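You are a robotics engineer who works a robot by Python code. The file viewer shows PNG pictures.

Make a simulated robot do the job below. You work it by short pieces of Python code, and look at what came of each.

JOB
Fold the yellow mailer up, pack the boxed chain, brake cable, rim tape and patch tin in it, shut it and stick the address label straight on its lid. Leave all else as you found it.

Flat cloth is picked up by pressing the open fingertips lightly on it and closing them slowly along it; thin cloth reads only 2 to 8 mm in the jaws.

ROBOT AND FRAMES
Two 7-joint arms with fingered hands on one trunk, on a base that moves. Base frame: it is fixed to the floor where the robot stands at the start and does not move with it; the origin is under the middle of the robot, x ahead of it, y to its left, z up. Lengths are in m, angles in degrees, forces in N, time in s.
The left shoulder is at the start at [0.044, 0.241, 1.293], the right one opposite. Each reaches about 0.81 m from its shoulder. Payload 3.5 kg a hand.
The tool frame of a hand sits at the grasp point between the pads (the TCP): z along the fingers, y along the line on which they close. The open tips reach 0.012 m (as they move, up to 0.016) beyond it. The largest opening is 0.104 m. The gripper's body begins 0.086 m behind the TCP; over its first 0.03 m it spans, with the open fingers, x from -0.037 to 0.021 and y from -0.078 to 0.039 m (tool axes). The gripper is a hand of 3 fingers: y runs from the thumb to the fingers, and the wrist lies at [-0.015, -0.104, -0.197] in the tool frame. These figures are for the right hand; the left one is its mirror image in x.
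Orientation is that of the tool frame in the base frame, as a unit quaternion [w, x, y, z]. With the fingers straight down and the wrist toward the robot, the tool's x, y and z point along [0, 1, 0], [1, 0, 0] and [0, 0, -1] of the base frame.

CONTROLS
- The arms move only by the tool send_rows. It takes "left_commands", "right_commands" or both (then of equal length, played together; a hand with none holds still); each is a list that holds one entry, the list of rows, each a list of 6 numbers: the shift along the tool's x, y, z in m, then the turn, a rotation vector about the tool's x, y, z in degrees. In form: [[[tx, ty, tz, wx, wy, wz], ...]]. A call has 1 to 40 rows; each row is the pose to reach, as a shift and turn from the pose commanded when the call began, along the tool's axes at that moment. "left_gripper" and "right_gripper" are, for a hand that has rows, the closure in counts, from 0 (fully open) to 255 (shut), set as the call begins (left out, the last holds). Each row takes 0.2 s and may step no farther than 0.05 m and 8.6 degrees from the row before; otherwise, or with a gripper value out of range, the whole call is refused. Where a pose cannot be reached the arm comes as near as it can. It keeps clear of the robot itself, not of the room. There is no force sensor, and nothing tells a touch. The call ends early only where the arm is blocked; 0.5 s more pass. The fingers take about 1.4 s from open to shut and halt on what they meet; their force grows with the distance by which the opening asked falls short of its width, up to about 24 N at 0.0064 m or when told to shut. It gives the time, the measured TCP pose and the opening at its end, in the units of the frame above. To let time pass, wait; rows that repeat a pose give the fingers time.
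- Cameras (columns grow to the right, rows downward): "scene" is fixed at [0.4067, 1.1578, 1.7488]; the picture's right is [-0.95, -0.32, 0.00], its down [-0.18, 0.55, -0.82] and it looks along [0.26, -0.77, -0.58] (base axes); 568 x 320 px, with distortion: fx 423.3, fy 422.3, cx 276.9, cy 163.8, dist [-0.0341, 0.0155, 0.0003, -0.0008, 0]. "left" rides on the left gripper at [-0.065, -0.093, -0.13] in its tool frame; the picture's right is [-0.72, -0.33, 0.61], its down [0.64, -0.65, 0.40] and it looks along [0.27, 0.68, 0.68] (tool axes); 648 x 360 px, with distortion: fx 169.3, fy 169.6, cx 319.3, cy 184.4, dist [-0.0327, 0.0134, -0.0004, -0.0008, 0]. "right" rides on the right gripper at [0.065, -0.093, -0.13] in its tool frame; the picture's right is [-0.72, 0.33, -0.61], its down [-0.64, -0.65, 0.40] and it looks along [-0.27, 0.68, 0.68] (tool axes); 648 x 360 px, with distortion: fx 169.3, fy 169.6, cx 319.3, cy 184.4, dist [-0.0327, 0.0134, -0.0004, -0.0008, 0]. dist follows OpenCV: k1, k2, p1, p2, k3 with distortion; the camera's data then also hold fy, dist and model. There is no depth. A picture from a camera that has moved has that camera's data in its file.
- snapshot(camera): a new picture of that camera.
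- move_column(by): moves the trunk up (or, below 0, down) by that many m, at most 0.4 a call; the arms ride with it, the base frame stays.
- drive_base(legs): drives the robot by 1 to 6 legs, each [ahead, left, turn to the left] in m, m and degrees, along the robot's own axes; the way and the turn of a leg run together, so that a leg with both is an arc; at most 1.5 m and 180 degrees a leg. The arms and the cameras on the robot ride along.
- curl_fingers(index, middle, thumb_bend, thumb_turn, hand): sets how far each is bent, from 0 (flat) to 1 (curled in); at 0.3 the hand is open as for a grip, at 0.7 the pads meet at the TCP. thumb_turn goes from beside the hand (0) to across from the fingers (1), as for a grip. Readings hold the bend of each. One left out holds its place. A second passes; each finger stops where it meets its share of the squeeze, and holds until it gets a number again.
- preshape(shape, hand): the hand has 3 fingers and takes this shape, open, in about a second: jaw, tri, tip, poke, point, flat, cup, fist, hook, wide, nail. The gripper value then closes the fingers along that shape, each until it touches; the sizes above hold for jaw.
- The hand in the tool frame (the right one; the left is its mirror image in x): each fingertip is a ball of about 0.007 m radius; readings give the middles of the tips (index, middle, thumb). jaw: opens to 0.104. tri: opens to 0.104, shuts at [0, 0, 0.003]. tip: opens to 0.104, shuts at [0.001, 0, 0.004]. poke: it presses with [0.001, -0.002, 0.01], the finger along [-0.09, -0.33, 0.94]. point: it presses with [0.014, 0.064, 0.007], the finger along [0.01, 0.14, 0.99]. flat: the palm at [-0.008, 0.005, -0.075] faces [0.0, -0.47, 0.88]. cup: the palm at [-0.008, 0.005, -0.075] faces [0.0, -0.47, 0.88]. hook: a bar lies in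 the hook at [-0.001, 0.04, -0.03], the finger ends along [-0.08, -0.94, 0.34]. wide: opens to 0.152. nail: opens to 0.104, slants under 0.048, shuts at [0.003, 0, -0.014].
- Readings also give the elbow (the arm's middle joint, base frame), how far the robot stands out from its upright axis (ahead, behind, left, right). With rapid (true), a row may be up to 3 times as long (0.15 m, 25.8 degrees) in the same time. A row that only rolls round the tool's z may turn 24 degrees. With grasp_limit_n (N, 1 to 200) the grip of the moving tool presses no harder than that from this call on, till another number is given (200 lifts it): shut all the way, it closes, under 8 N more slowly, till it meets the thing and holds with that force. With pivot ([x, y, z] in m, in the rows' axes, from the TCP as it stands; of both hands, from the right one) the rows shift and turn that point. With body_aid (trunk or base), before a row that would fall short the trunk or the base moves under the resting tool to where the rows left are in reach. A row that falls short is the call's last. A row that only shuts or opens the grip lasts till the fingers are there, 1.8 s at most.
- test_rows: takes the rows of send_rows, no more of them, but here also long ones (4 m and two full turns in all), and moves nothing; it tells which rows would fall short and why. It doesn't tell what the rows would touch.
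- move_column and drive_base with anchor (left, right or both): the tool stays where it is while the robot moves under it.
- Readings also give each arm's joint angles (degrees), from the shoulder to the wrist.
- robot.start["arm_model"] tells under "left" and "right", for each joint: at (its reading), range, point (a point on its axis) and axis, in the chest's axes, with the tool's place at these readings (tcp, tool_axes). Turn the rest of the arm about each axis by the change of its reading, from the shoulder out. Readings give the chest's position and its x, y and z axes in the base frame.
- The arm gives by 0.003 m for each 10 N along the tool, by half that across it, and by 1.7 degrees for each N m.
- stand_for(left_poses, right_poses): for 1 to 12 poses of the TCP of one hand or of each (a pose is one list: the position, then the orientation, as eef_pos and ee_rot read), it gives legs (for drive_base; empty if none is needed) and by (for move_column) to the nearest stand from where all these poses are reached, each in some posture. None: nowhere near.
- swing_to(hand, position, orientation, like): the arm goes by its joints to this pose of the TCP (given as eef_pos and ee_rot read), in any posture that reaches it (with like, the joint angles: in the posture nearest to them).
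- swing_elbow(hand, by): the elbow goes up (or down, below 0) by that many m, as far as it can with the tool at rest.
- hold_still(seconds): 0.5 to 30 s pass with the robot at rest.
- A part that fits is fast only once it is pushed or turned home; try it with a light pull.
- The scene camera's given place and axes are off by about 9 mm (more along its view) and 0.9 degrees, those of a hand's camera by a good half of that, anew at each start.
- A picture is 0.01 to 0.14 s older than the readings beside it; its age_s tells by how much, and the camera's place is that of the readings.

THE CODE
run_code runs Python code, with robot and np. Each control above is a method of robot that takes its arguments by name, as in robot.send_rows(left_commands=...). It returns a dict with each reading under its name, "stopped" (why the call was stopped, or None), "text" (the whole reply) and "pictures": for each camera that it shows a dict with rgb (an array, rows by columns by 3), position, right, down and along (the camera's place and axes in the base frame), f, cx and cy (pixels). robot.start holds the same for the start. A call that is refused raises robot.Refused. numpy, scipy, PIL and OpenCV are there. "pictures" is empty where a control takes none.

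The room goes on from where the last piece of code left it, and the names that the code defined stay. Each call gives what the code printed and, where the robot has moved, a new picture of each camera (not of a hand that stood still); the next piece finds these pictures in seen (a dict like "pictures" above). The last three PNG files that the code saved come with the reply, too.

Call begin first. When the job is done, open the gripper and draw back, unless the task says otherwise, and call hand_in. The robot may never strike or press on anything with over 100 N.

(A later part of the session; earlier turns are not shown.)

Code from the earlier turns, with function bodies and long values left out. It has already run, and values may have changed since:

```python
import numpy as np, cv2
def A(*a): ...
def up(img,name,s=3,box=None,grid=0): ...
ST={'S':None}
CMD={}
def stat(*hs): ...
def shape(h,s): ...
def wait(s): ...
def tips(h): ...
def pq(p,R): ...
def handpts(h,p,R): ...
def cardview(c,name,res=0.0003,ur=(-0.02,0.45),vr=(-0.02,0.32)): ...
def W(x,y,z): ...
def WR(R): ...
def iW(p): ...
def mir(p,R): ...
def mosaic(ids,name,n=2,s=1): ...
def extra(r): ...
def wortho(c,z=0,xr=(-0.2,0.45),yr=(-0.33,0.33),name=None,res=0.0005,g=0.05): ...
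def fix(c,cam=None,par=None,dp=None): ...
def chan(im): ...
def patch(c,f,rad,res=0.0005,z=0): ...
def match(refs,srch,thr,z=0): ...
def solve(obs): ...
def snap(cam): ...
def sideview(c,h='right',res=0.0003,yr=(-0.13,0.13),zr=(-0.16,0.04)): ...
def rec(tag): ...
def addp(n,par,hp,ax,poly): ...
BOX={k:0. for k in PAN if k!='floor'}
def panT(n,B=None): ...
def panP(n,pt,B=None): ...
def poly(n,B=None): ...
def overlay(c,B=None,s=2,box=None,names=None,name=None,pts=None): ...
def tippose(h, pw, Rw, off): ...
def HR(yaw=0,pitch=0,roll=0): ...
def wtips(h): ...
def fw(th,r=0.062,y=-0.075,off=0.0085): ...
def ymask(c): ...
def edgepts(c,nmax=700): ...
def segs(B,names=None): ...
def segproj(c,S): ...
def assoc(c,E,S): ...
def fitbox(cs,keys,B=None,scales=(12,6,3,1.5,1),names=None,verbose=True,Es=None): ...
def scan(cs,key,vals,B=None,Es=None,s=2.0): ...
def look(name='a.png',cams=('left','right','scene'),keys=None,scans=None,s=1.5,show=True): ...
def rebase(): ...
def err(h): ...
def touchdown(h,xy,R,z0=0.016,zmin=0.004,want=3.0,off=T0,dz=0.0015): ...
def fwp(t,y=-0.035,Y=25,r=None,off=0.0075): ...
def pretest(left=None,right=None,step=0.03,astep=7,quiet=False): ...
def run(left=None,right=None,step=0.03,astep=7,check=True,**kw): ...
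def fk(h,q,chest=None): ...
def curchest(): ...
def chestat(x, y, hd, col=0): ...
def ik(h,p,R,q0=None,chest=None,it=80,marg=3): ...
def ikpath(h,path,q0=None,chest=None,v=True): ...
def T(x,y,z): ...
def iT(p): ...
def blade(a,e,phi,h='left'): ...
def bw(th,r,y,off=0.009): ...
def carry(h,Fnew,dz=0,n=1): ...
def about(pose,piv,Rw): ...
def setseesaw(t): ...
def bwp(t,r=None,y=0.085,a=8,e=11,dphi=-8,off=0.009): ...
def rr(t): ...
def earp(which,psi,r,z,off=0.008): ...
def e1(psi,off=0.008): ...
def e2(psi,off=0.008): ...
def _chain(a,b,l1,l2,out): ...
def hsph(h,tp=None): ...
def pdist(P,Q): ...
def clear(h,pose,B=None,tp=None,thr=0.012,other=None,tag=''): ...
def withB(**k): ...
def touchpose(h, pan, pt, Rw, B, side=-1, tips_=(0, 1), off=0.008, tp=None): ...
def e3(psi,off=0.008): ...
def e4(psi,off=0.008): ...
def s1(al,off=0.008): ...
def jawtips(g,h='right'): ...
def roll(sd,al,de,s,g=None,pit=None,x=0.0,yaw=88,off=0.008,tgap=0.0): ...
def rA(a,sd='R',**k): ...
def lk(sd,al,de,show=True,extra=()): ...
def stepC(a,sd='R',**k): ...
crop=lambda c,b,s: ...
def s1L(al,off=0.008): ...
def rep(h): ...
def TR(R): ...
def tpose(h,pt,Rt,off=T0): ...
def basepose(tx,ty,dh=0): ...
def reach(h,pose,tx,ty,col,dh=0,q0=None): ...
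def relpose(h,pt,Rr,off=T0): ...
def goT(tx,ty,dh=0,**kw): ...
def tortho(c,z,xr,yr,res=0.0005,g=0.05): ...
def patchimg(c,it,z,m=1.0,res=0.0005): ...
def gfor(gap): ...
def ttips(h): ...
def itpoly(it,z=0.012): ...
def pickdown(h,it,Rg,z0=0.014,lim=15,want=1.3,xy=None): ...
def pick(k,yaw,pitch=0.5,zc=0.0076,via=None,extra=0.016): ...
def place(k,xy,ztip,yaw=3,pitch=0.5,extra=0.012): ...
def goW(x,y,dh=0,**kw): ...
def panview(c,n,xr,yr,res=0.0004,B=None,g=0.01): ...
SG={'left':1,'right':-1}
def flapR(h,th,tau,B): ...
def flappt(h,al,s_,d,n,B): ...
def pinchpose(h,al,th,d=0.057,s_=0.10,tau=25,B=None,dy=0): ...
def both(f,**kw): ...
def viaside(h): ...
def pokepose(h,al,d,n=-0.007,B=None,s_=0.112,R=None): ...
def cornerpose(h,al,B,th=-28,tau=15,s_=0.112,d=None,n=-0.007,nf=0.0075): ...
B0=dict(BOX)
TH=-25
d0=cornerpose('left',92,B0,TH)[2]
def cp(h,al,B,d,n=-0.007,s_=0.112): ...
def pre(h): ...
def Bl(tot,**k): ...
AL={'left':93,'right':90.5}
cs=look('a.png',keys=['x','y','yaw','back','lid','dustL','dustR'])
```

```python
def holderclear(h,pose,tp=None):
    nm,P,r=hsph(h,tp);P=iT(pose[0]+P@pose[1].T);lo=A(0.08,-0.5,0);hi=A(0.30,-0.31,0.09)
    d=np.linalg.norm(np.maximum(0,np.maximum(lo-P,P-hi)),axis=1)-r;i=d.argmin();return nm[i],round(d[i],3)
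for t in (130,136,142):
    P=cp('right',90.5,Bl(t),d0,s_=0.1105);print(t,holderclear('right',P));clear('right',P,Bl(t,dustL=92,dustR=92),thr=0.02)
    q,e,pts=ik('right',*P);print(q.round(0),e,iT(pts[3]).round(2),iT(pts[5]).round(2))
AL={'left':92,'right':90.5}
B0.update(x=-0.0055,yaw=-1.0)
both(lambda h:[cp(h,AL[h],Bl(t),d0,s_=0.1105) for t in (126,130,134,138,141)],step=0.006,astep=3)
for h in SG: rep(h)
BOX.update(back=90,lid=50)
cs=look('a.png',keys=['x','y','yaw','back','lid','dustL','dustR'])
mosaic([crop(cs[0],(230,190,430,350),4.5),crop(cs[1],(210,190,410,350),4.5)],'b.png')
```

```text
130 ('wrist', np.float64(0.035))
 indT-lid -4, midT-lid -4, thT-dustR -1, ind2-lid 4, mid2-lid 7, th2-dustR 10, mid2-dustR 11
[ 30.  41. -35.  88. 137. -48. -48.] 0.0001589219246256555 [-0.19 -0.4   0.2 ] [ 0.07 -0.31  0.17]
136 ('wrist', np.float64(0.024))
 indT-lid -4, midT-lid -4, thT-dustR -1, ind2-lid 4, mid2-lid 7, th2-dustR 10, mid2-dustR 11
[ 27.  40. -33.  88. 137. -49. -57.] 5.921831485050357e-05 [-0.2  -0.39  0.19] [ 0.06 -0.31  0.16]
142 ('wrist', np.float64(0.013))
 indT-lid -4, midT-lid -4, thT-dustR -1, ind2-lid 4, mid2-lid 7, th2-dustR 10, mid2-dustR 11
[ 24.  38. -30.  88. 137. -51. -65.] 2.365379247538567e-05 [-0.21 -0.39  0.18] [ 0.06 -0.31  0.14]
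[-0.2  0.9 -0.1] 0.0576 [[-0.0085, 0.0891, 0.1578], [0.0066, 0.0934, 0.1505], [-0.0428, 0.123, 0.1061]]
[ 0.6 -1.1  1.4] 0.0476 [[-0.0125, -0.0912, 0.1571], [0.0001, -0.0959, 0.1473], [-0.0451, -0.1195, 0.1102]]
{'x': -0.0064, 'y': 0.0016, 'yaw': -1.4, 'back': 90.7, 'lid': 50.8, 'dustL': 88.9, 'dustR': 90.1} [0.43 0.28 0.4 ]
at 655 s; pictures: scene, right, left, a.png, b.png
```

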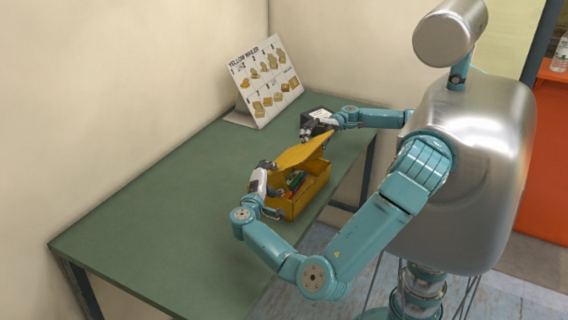

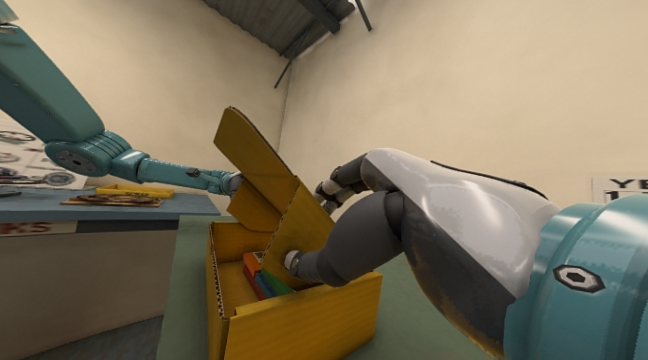

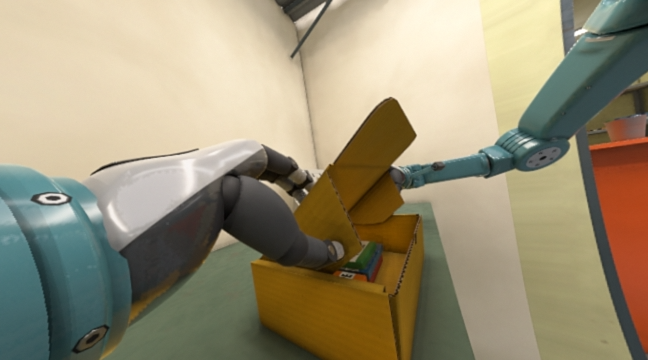

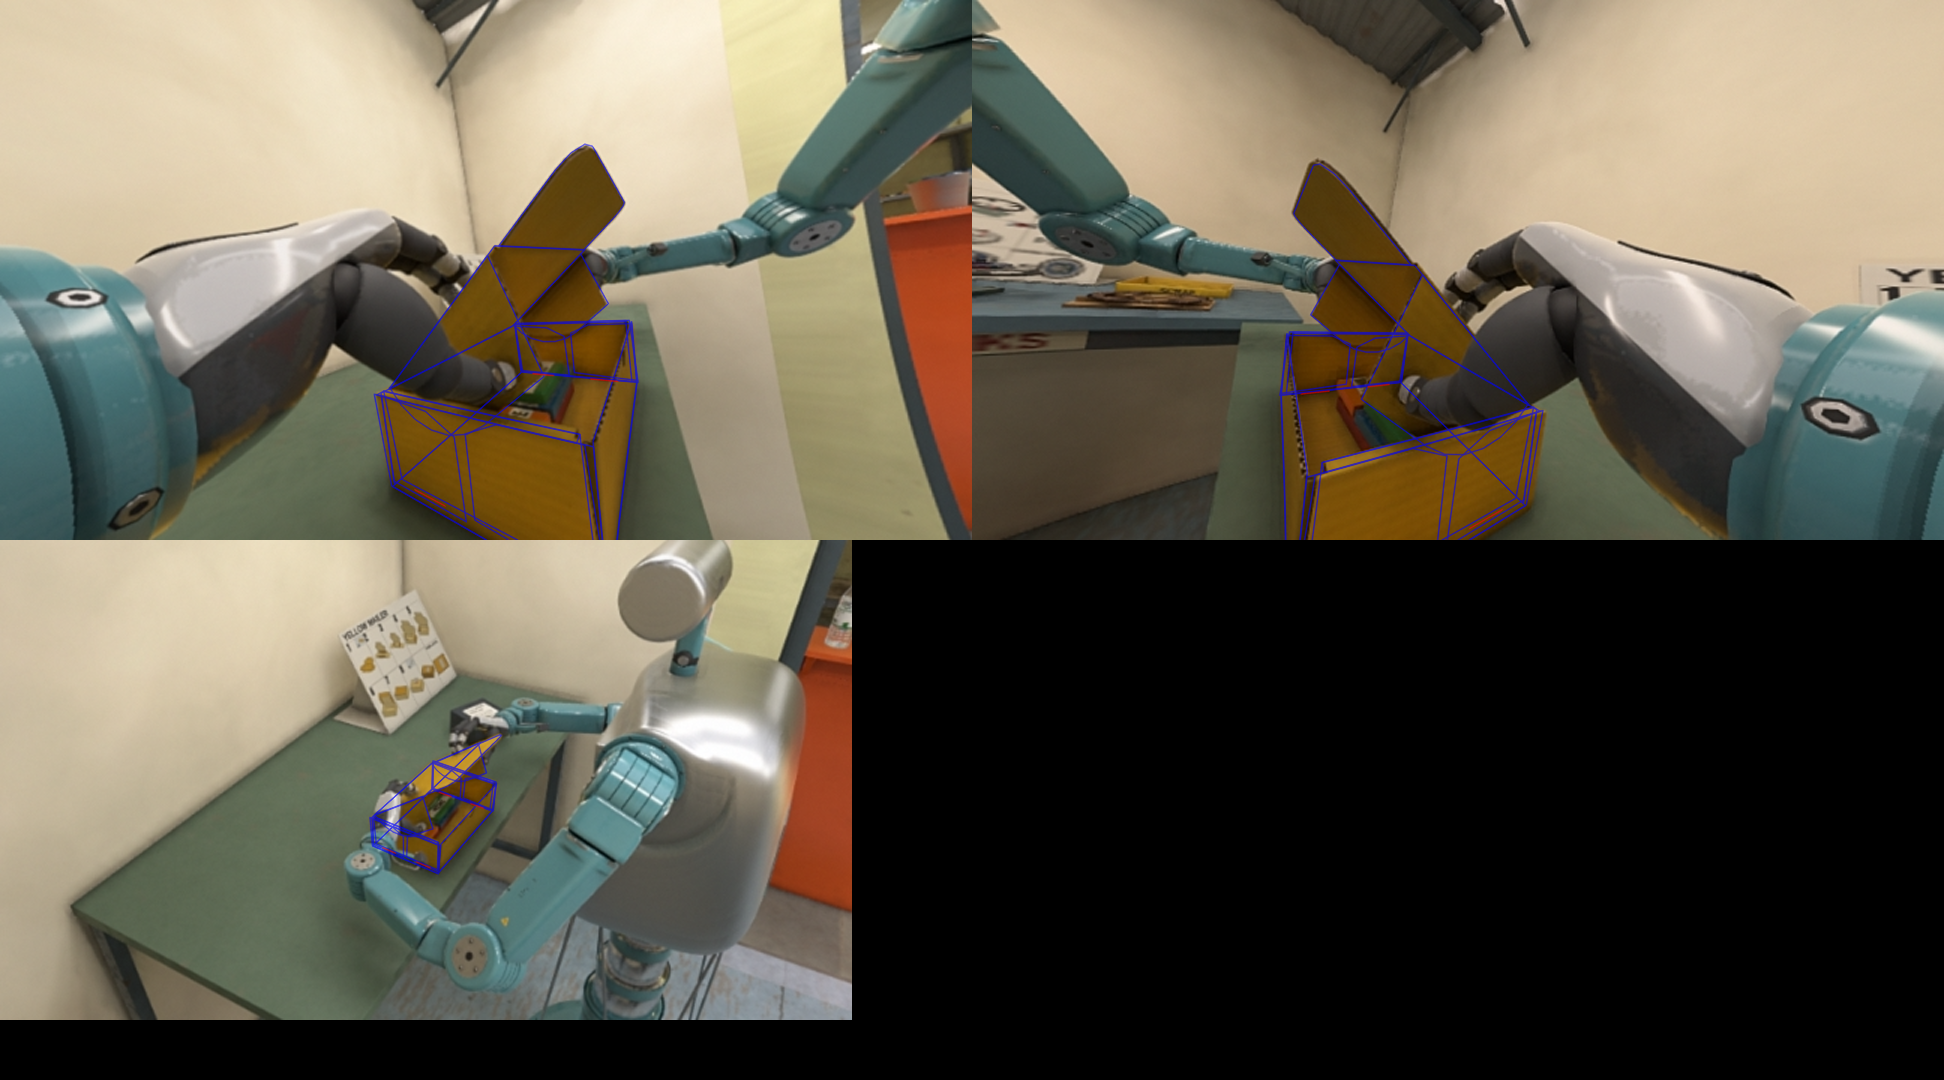

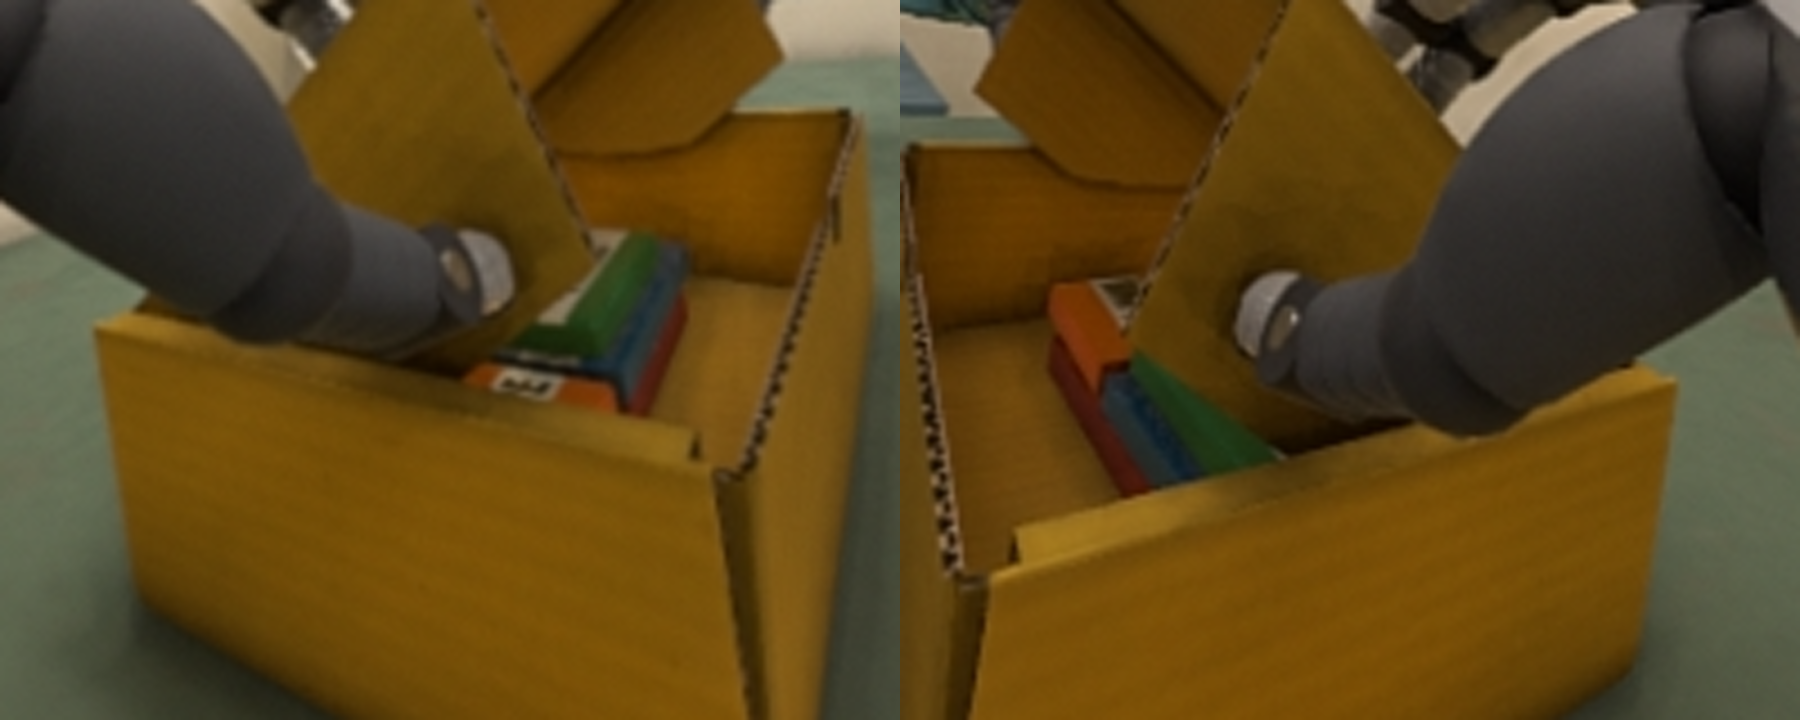

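```python
nl=A(np.sin(np.radians(38.5)),0,np.cos(np.radians(38.5)))
p,R=CMD['right']
run(right=[(p+WR(nl*0.008+A(0,-0.012,0)),R),(p+WR(nl*0.015+A(0,-0.03,0.03)),R),(p+WR(A(-0.02,-0.07,0.07)),R)],step=0.01)
p,R=CMD['left']
run(left=[(p+WR(A(0,0.010,0)),R),(p+WR(nl*0.012+A(0,0.011,0)),R)],step=0.004)
rep('left')
cs=look('a.png',keys=['x','y','yaw','back','lid','dustL','dustR'])
```

```text
[-0.3 -0.6 -1.3] 0.0558 [[0.0008, 0.0984, 0.1673], [0.0133, 0.1027, 0.1566], [-0.0349, 0.1325, 0.1136]]
{'x': -0.0066, 'y': 0.0015, 'yaw': -1.3, 'back': 90.7, 'lid': 44.5, 'dustL': 85.4, 'dustR': 86.6} [0.41 0.33 0.43]
at 659 s; pictures: scene, right, left, a.png
```

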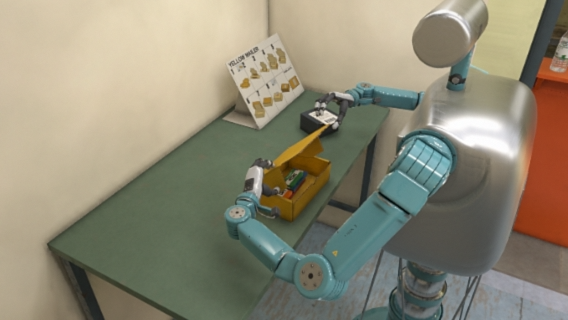

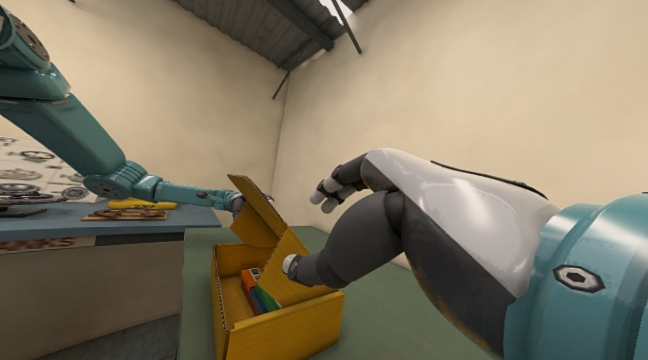

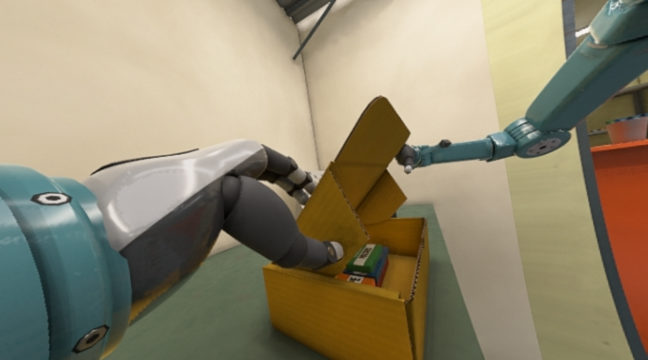

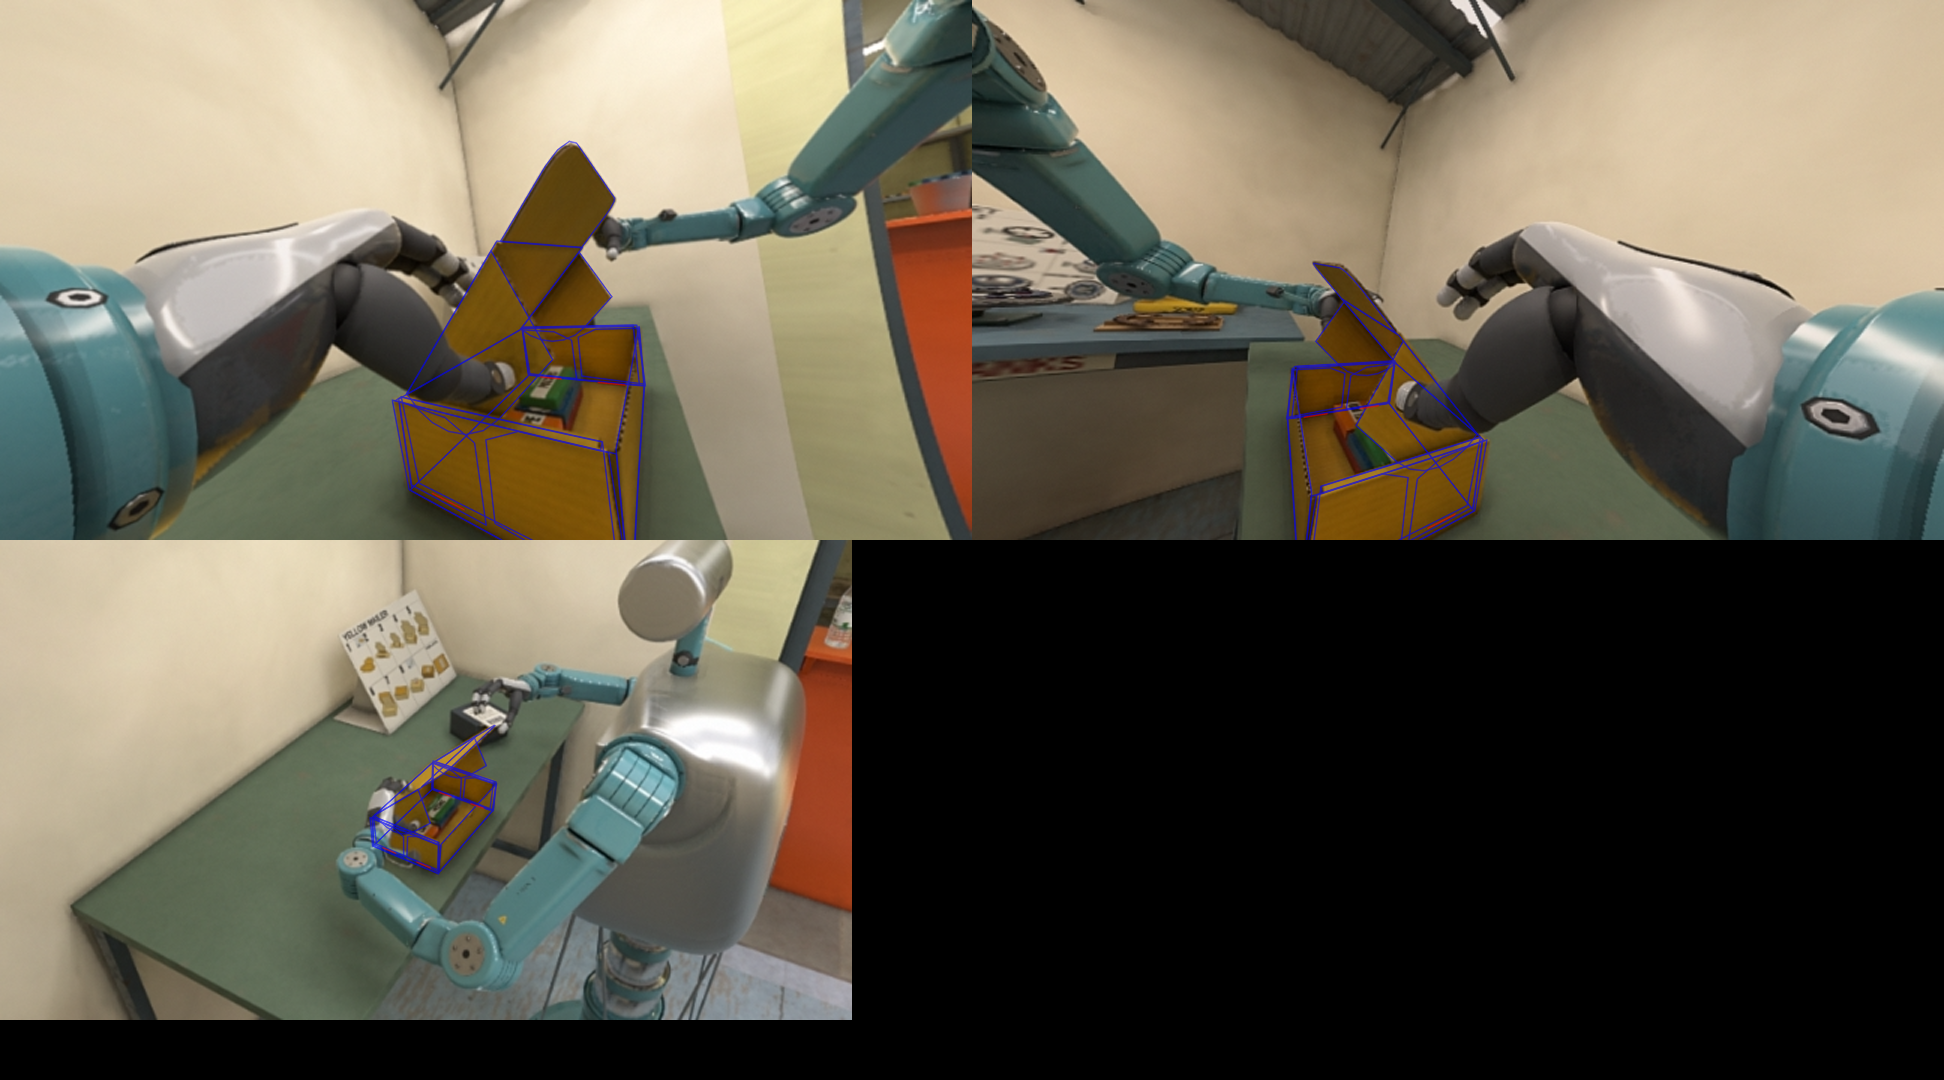

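```python
rebase()
B0=dict(BOX)
# right hand to above the lid
Rr=HR(50,-5)
TKr=A(0.0021,-0.0009,0.0025)
def lidpt(phi,s_,y,n=0.008,B=None):
    b=dict(B or BOX);b['lid']=180-phi-b['back'];return panP('lid',(0.1596+s_,y,0.001-n),b)
def tp_(h,p,Rw,off): R=WR(Rw);return p-R@off,R
Pm=tp_('right',W(-0.01,-0.17,0.23),HR(35,0,25),TKr)
P1=tp_('right',lidpt(45,0.135,-0.02,0.035),Rr,TKr)
q,e=ikpath('right',[Pm,P1,tp_('right',lidpt(0,0.135,-0.02),Rr,TKr)])
pk=[[0.0021,-0.0009,0.0025],[-0.0088,-0.0046,-0.047],[0.0061,-0.0028,-0.0407]]
clear('right',P1,tp=pk,other=CMD['left']);clear('right',tp_('right',lidpt(45,0.135,-0.02),Rr,TKr),tp=pk,other=CMD['left'])
shape('right','poke')
run(right=[Pm,P1])
stat('right')
cs=look('a.png',keys=['x','y','yaw','back','lid','dustL','dustR'])
```

```text
frame {'o': array([0.7185, 0.0938, 0.8505]), 'a': -13.843780495565099}
right [ 68.  57. -55. 108.  94. -64.  18.] err 0.000 elb [-0.24 -0.49  0.33] wr [-0.04 -0.31  0.4 ]
right [ 81.  25. -71. 100.  67. -75.  23.] err 0.000 elb [-0.14 -0.35  0.34] wr [-0.03 -0.1   0.41]
right [ 68.  29. -79. 112.  50. -68.  33.] err 0.000 elb [-0.17 -0.37  0.28] wr [-0.1 -0.1  0.3]
 
 indT-lid 0, th1-tuck 8, ind2-lid 8, th2-tuck 9
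right p [0.724  0.0719 1.0533] err mm [-1.3  0.9  1. ] ang 0.2 gap 0.0 poke j [79.8, 24.6, -69.6, 100.0, 66.1, -75.9, 22.0] elb [0.499, -0.2065, 1.1866]
{'x': -0.0001, 'y': 0.0001, 'yaw': 0.0, 'back': 90.1, 'lid': 45.4, 'dustL': 86.8, 'dustR': 86.3} [0.4  0.46 0.41]
at 664 s; pictures: scene, right, a.png
```

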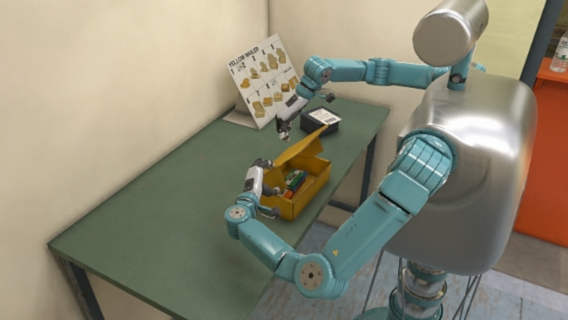

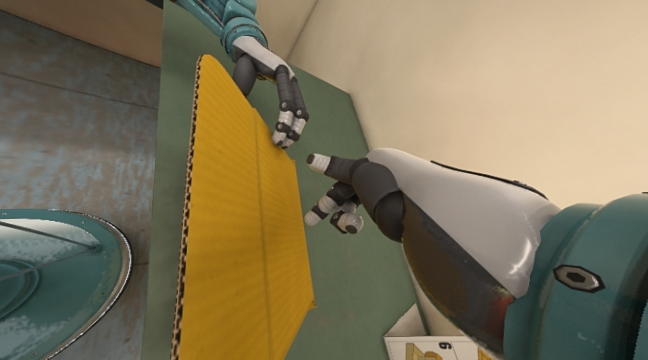

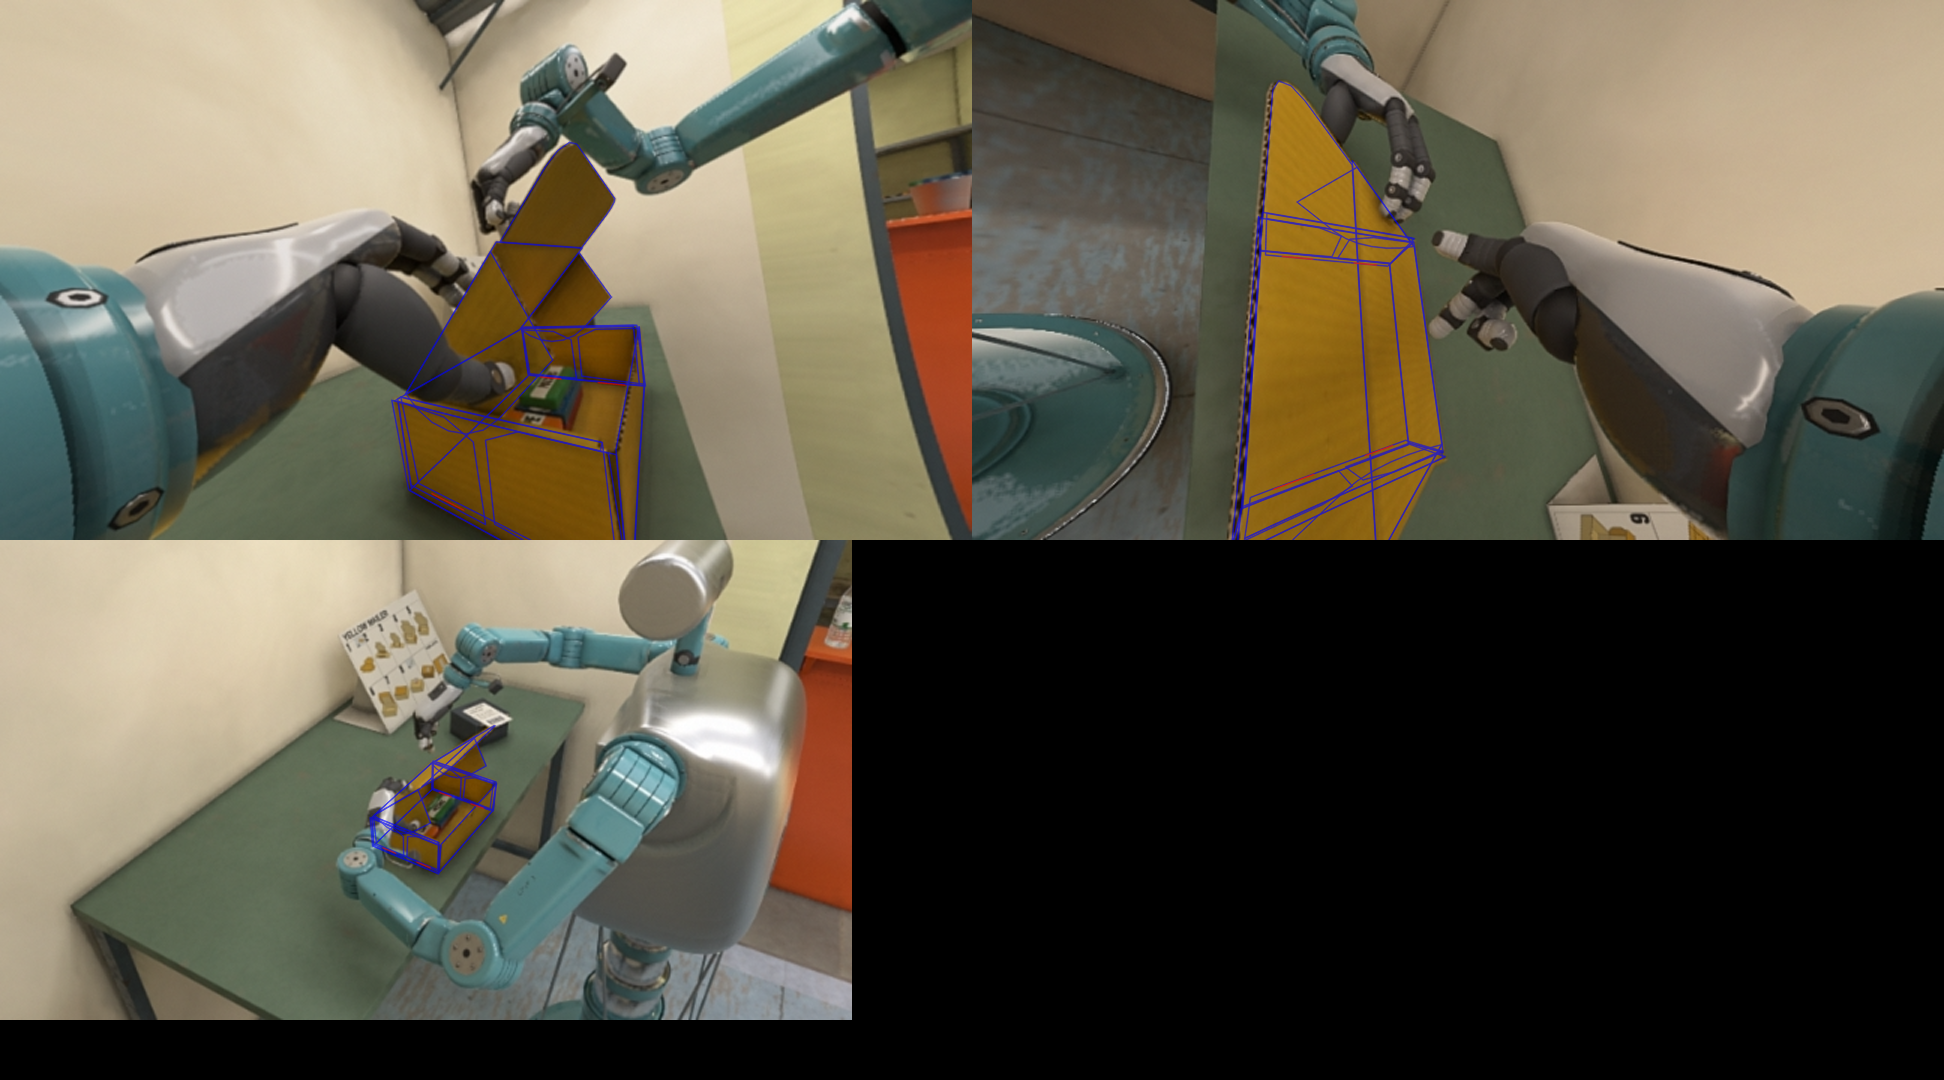

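```python
wait(0.6)
print(ST['S']['right_fingertips'],ST['S']['right_bend'],ST['S']['right_shape']);rep('right')
clear('right',tp_('right',lidpt(45,0.135,-0.02),Rr,np.array(ST['S']['right_fingertips'][0])),other=CMD['left'],thr=0.02)
c=snap('right');up(c['rgb'],'a.png',s=4,box=(220,100,440,280))
```

```text
[[-0.0001, 0.0124, 0.0068], [-0.0088, -0.0035, -0.0475], [0.0366, 0.0385, -0.0296]] [0.61, 0.93, 0.0, 0.08] poke
[-1.3  0.6  1. ] 0.0 [[0.0184, -0.0109, 0.195], [0.0177, -0.0252, 0.2504], [0.0089, 0.0349, 0.2291]]
 indT-lid 1, ind2-lid 9, th1-tuck 17, ind2-tuck 17, indT-tuck 17, th2-tuck 18, thT-tuck 18
at 665 s; pictures: scene, a.png
```

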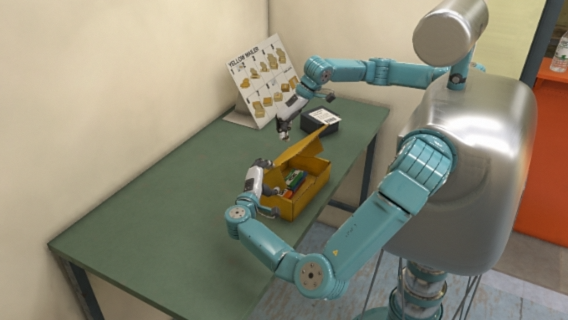

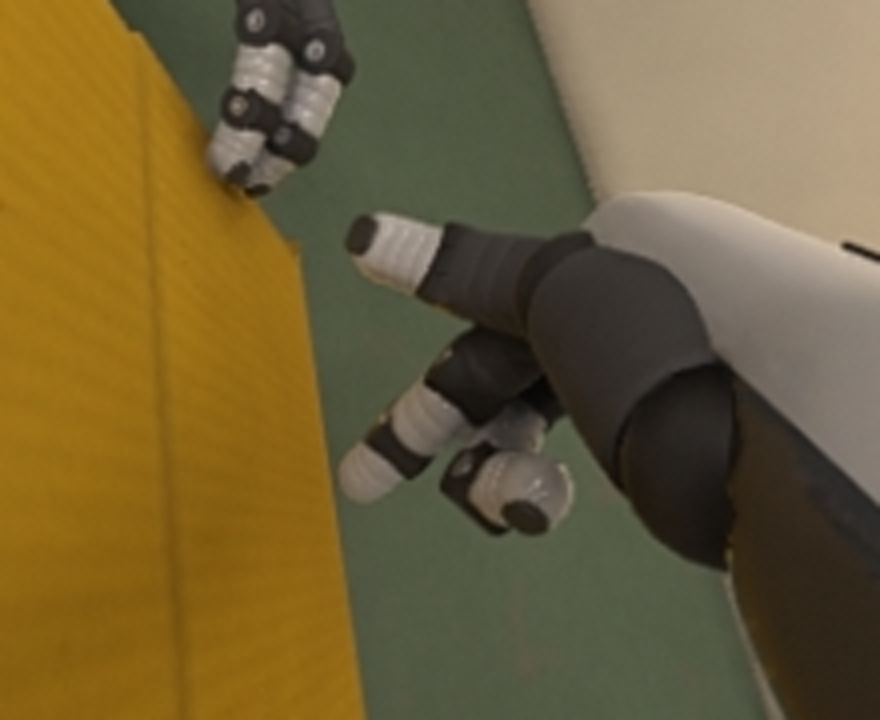

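```python
TKr=np.array(ST['S']['right_fingertips'][0])
def rl(phi,n=0.0072): return tp_('right',lidpt(phi,0.135-(45-phi)*0.00012,-0.02,n),Rr,TKr)
run(right=[rl(45,0.014)],step=0.012)
run(right=[rl(p) for p in (44,40,35,30,25)],step=0.007)
rep('right')
p,R=CMD['left']
run(left=[(p+WR(A(0,0.03,0.01)),R),(p+WR(A(-0.01,0.07,0.03)),R)])
BOX.update(lid=65)
cs=look('b.png',keys=['x','y','yaw','back','lid','dustL','dustR'])
run(right=[rl(p) for p in (20,15,10,6,3)],step=0.007)
rep('right')
BOX.update(lid=87)
cs=look('a.png',keys=['x','y','yaw','back','lid','front'])
```

```text
[-0.3  1.2  1.4] 0.0 [[-0.0476, -0.028, 0.1494], [-0.037, -0.033, 0.1986], [-0.0457, 0.0276, 0.1784]]
{'x': -0.0002, 'y': -0.0027, 'yaw': -0.0, 'back': 93.7, 'lid': 60.6, 'dustL': 76.5, 'dustR': 85.1} [0.41 0.4  0.49]
[0.2 1.  0.6] 0.0 [[-0.0664, -0.0331, 0.1019], [-0.0536, -0.0359, 0.1491], [-0.0618, 0.025, 0.1286]]
{'x': 0.0002, 'y': -0.0033, 'yaw': 0.1, 'back': 92.4, 'lid': 82.6, 'front': 88.1} [0.45 0.47 0.53]
at 673 s; pictures: scene, right, left, b.png, a.png
```

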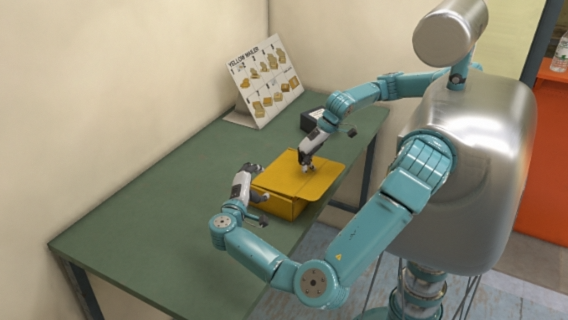

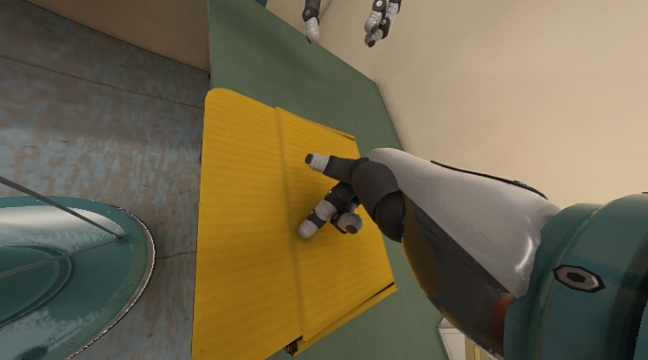

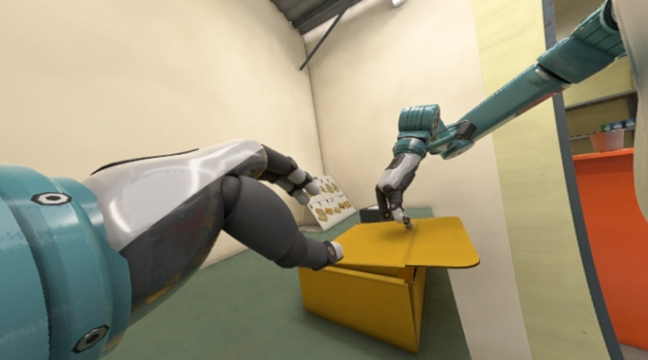

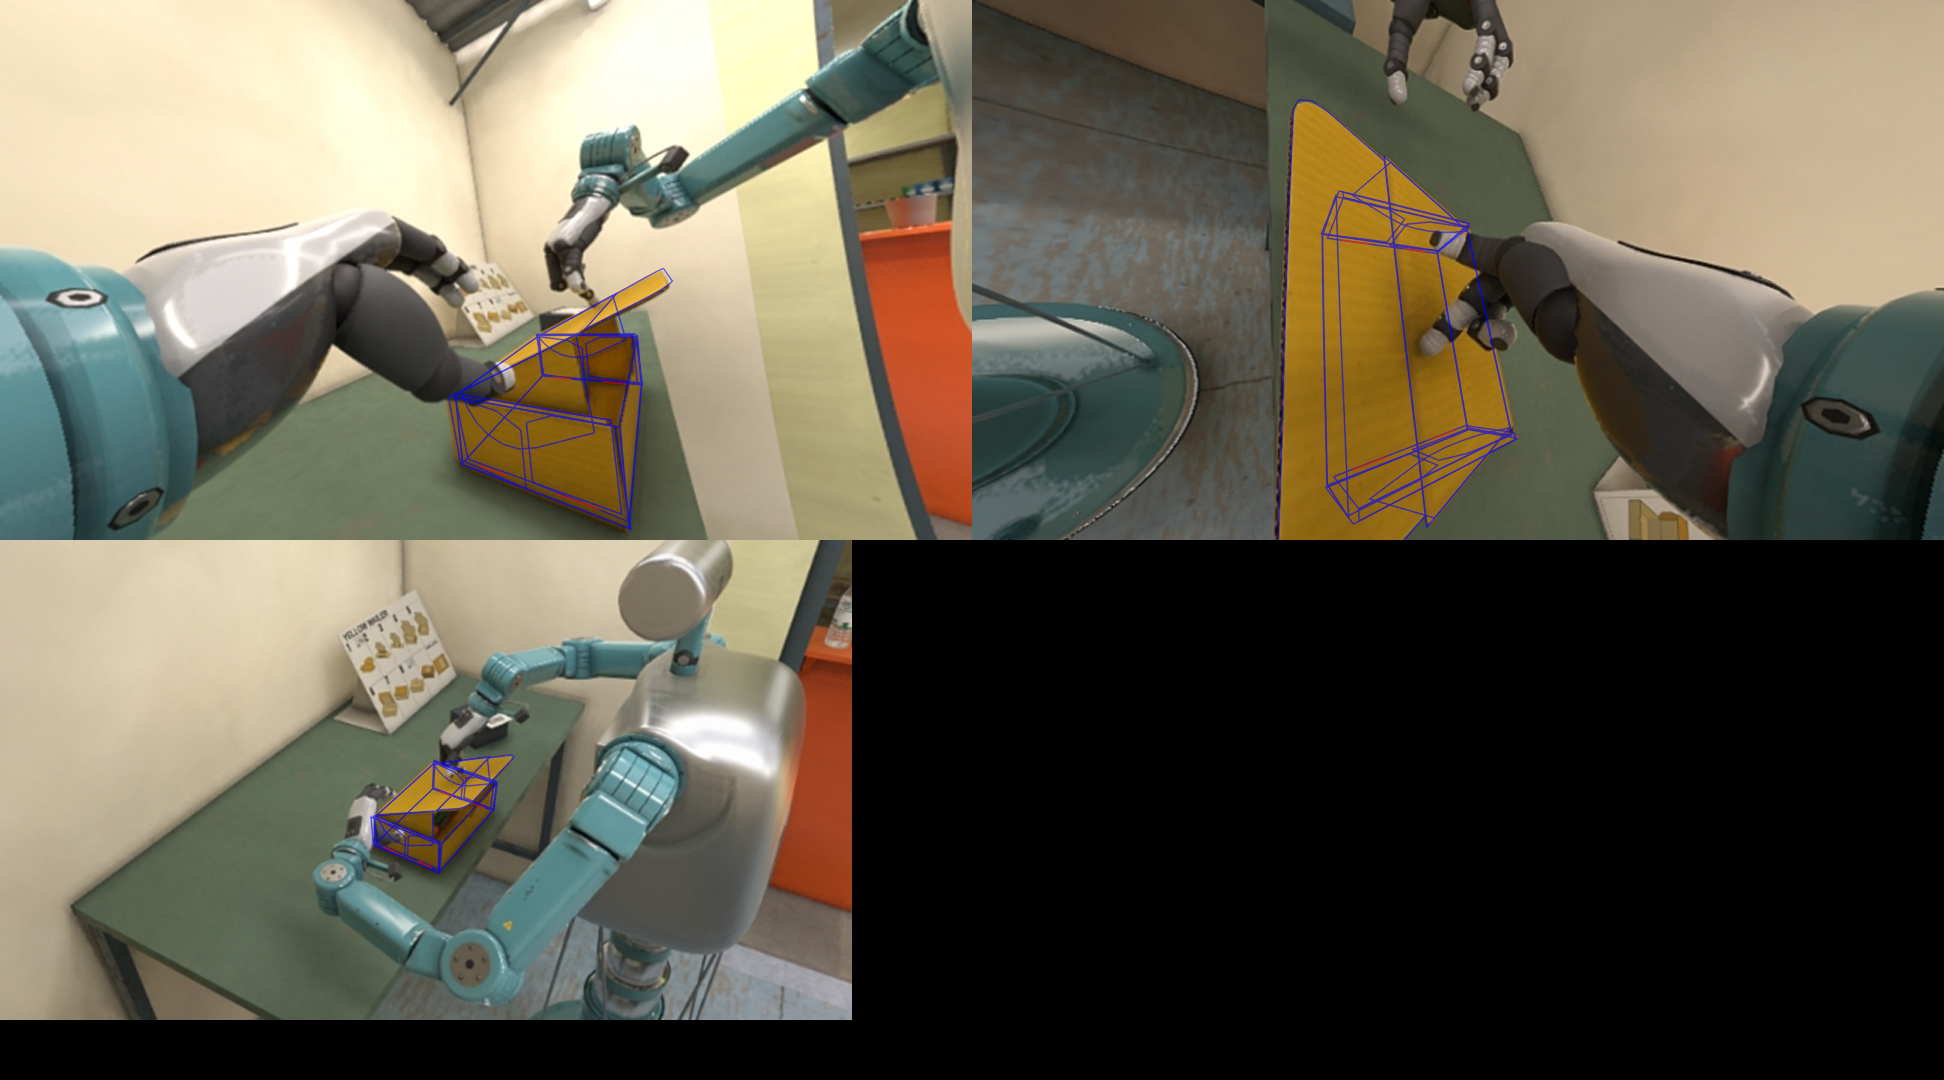

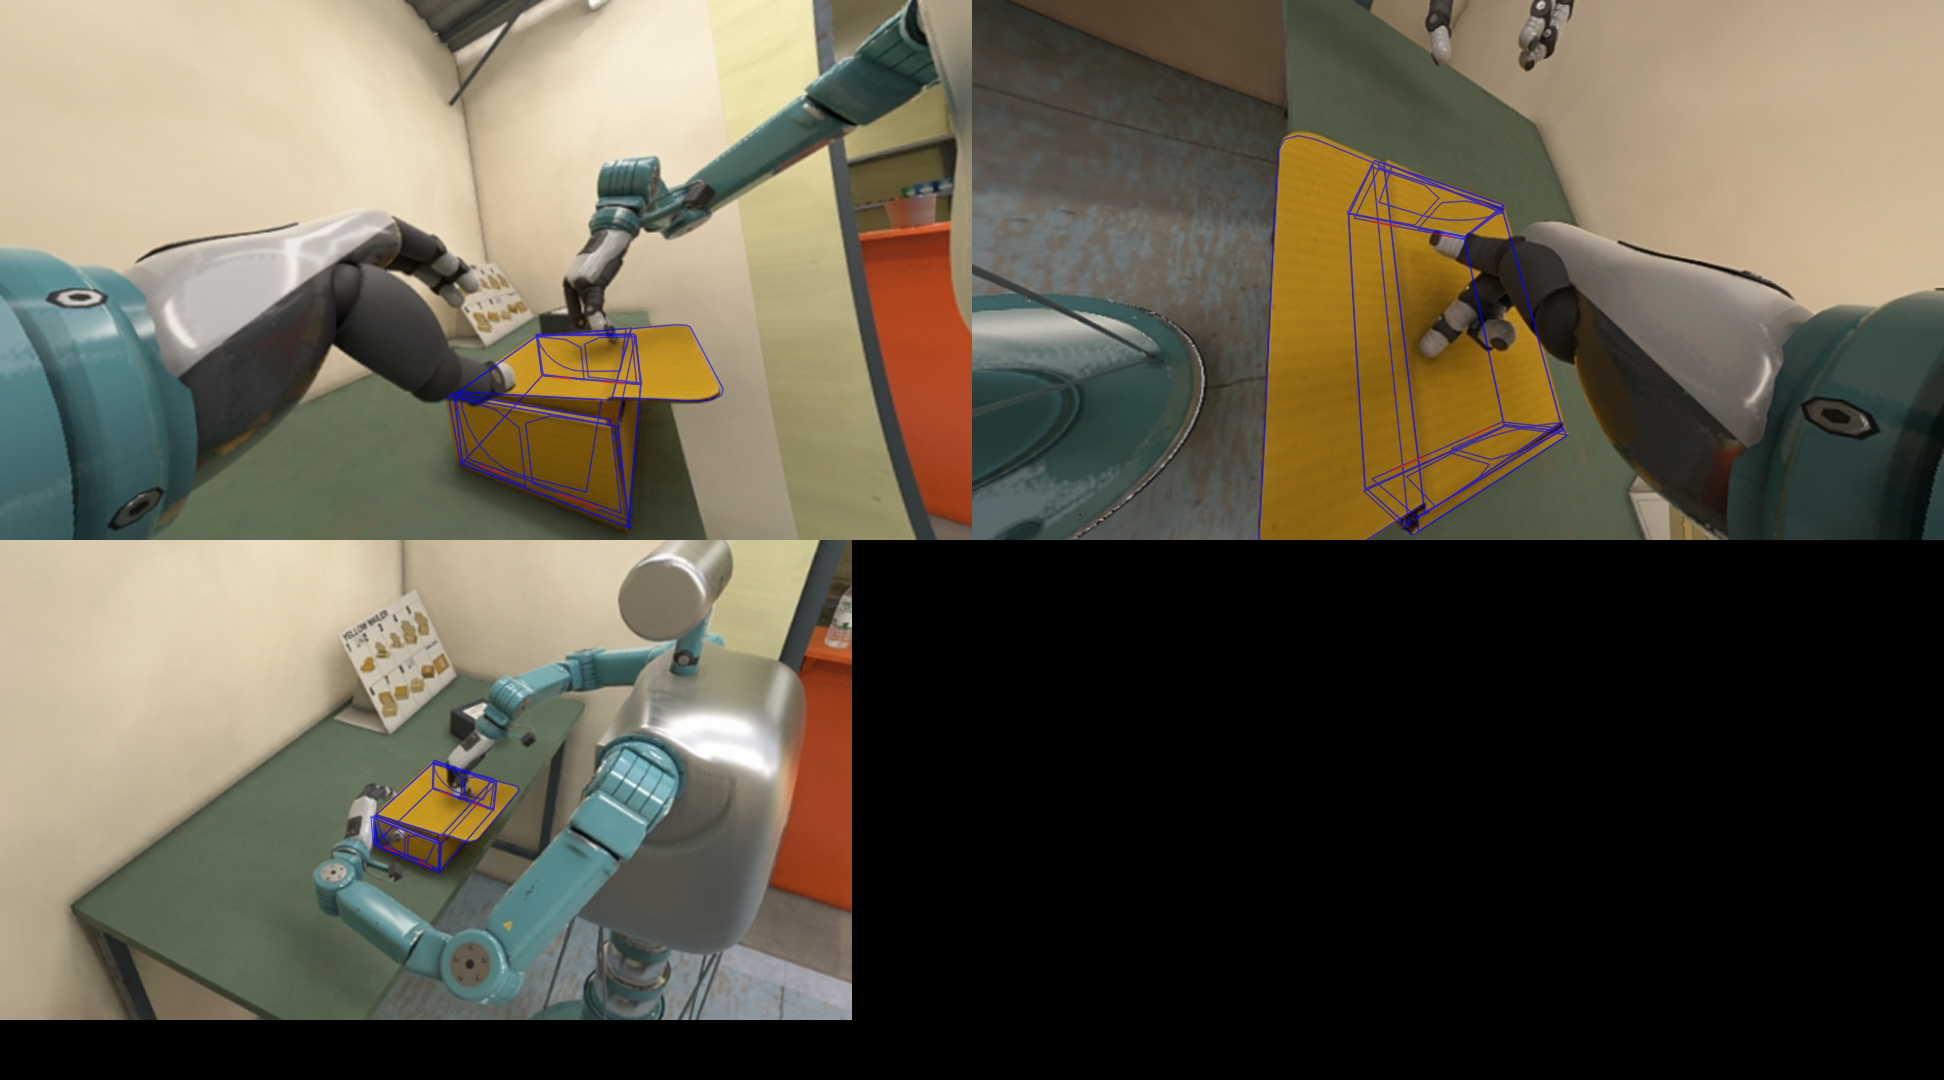

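```python
run(right=[rl(0)],step=0.005);rep('right')
run(right=[rl(p) for p in (5,10,15,20,25,30,35,40)],step=0.008);rep('right')
run(right=[rl(42,0.035)]);rep('right')
wait(1.5)
BOX.update(lid=60,back=90)
cs=look('a.png',keys=['x','y','yaw','back','lid','front','tuck'],scans={'lid':np.arange(40,90,1.5)})
```

```text
[-0.5 -0.1  0.2] 0.0 [[-0.065, -0.0349, 0.0948], [-0.0522, -0.0376, 0.142], [-0.0607, 0.0233, 0.1214]]
[ 0.4 -0.6  0.9] 0.0 [[-0.0226, -0.026, 0.1745], [-0.02, -0.0381, 0.2274], [-0.0291, 0.0215, 0.2059]]
[ 0.7 -0.3  0.1] 0.0 [[-0.0006, -0.0257, 0.1979], [0.0019, -0.0377, 0.2508], [-0.0072, 0.0219, 0.2293]]
{'x': 0.0001, 'y': -0.0038, 'yaw': -0.1, 'back': 92.8, 'lid': 76.4, 'front': 87.9, 'tuck': -0.0} [0.44 0.62 0.57]
at 680 s; pictures: scene, right, a.png
```

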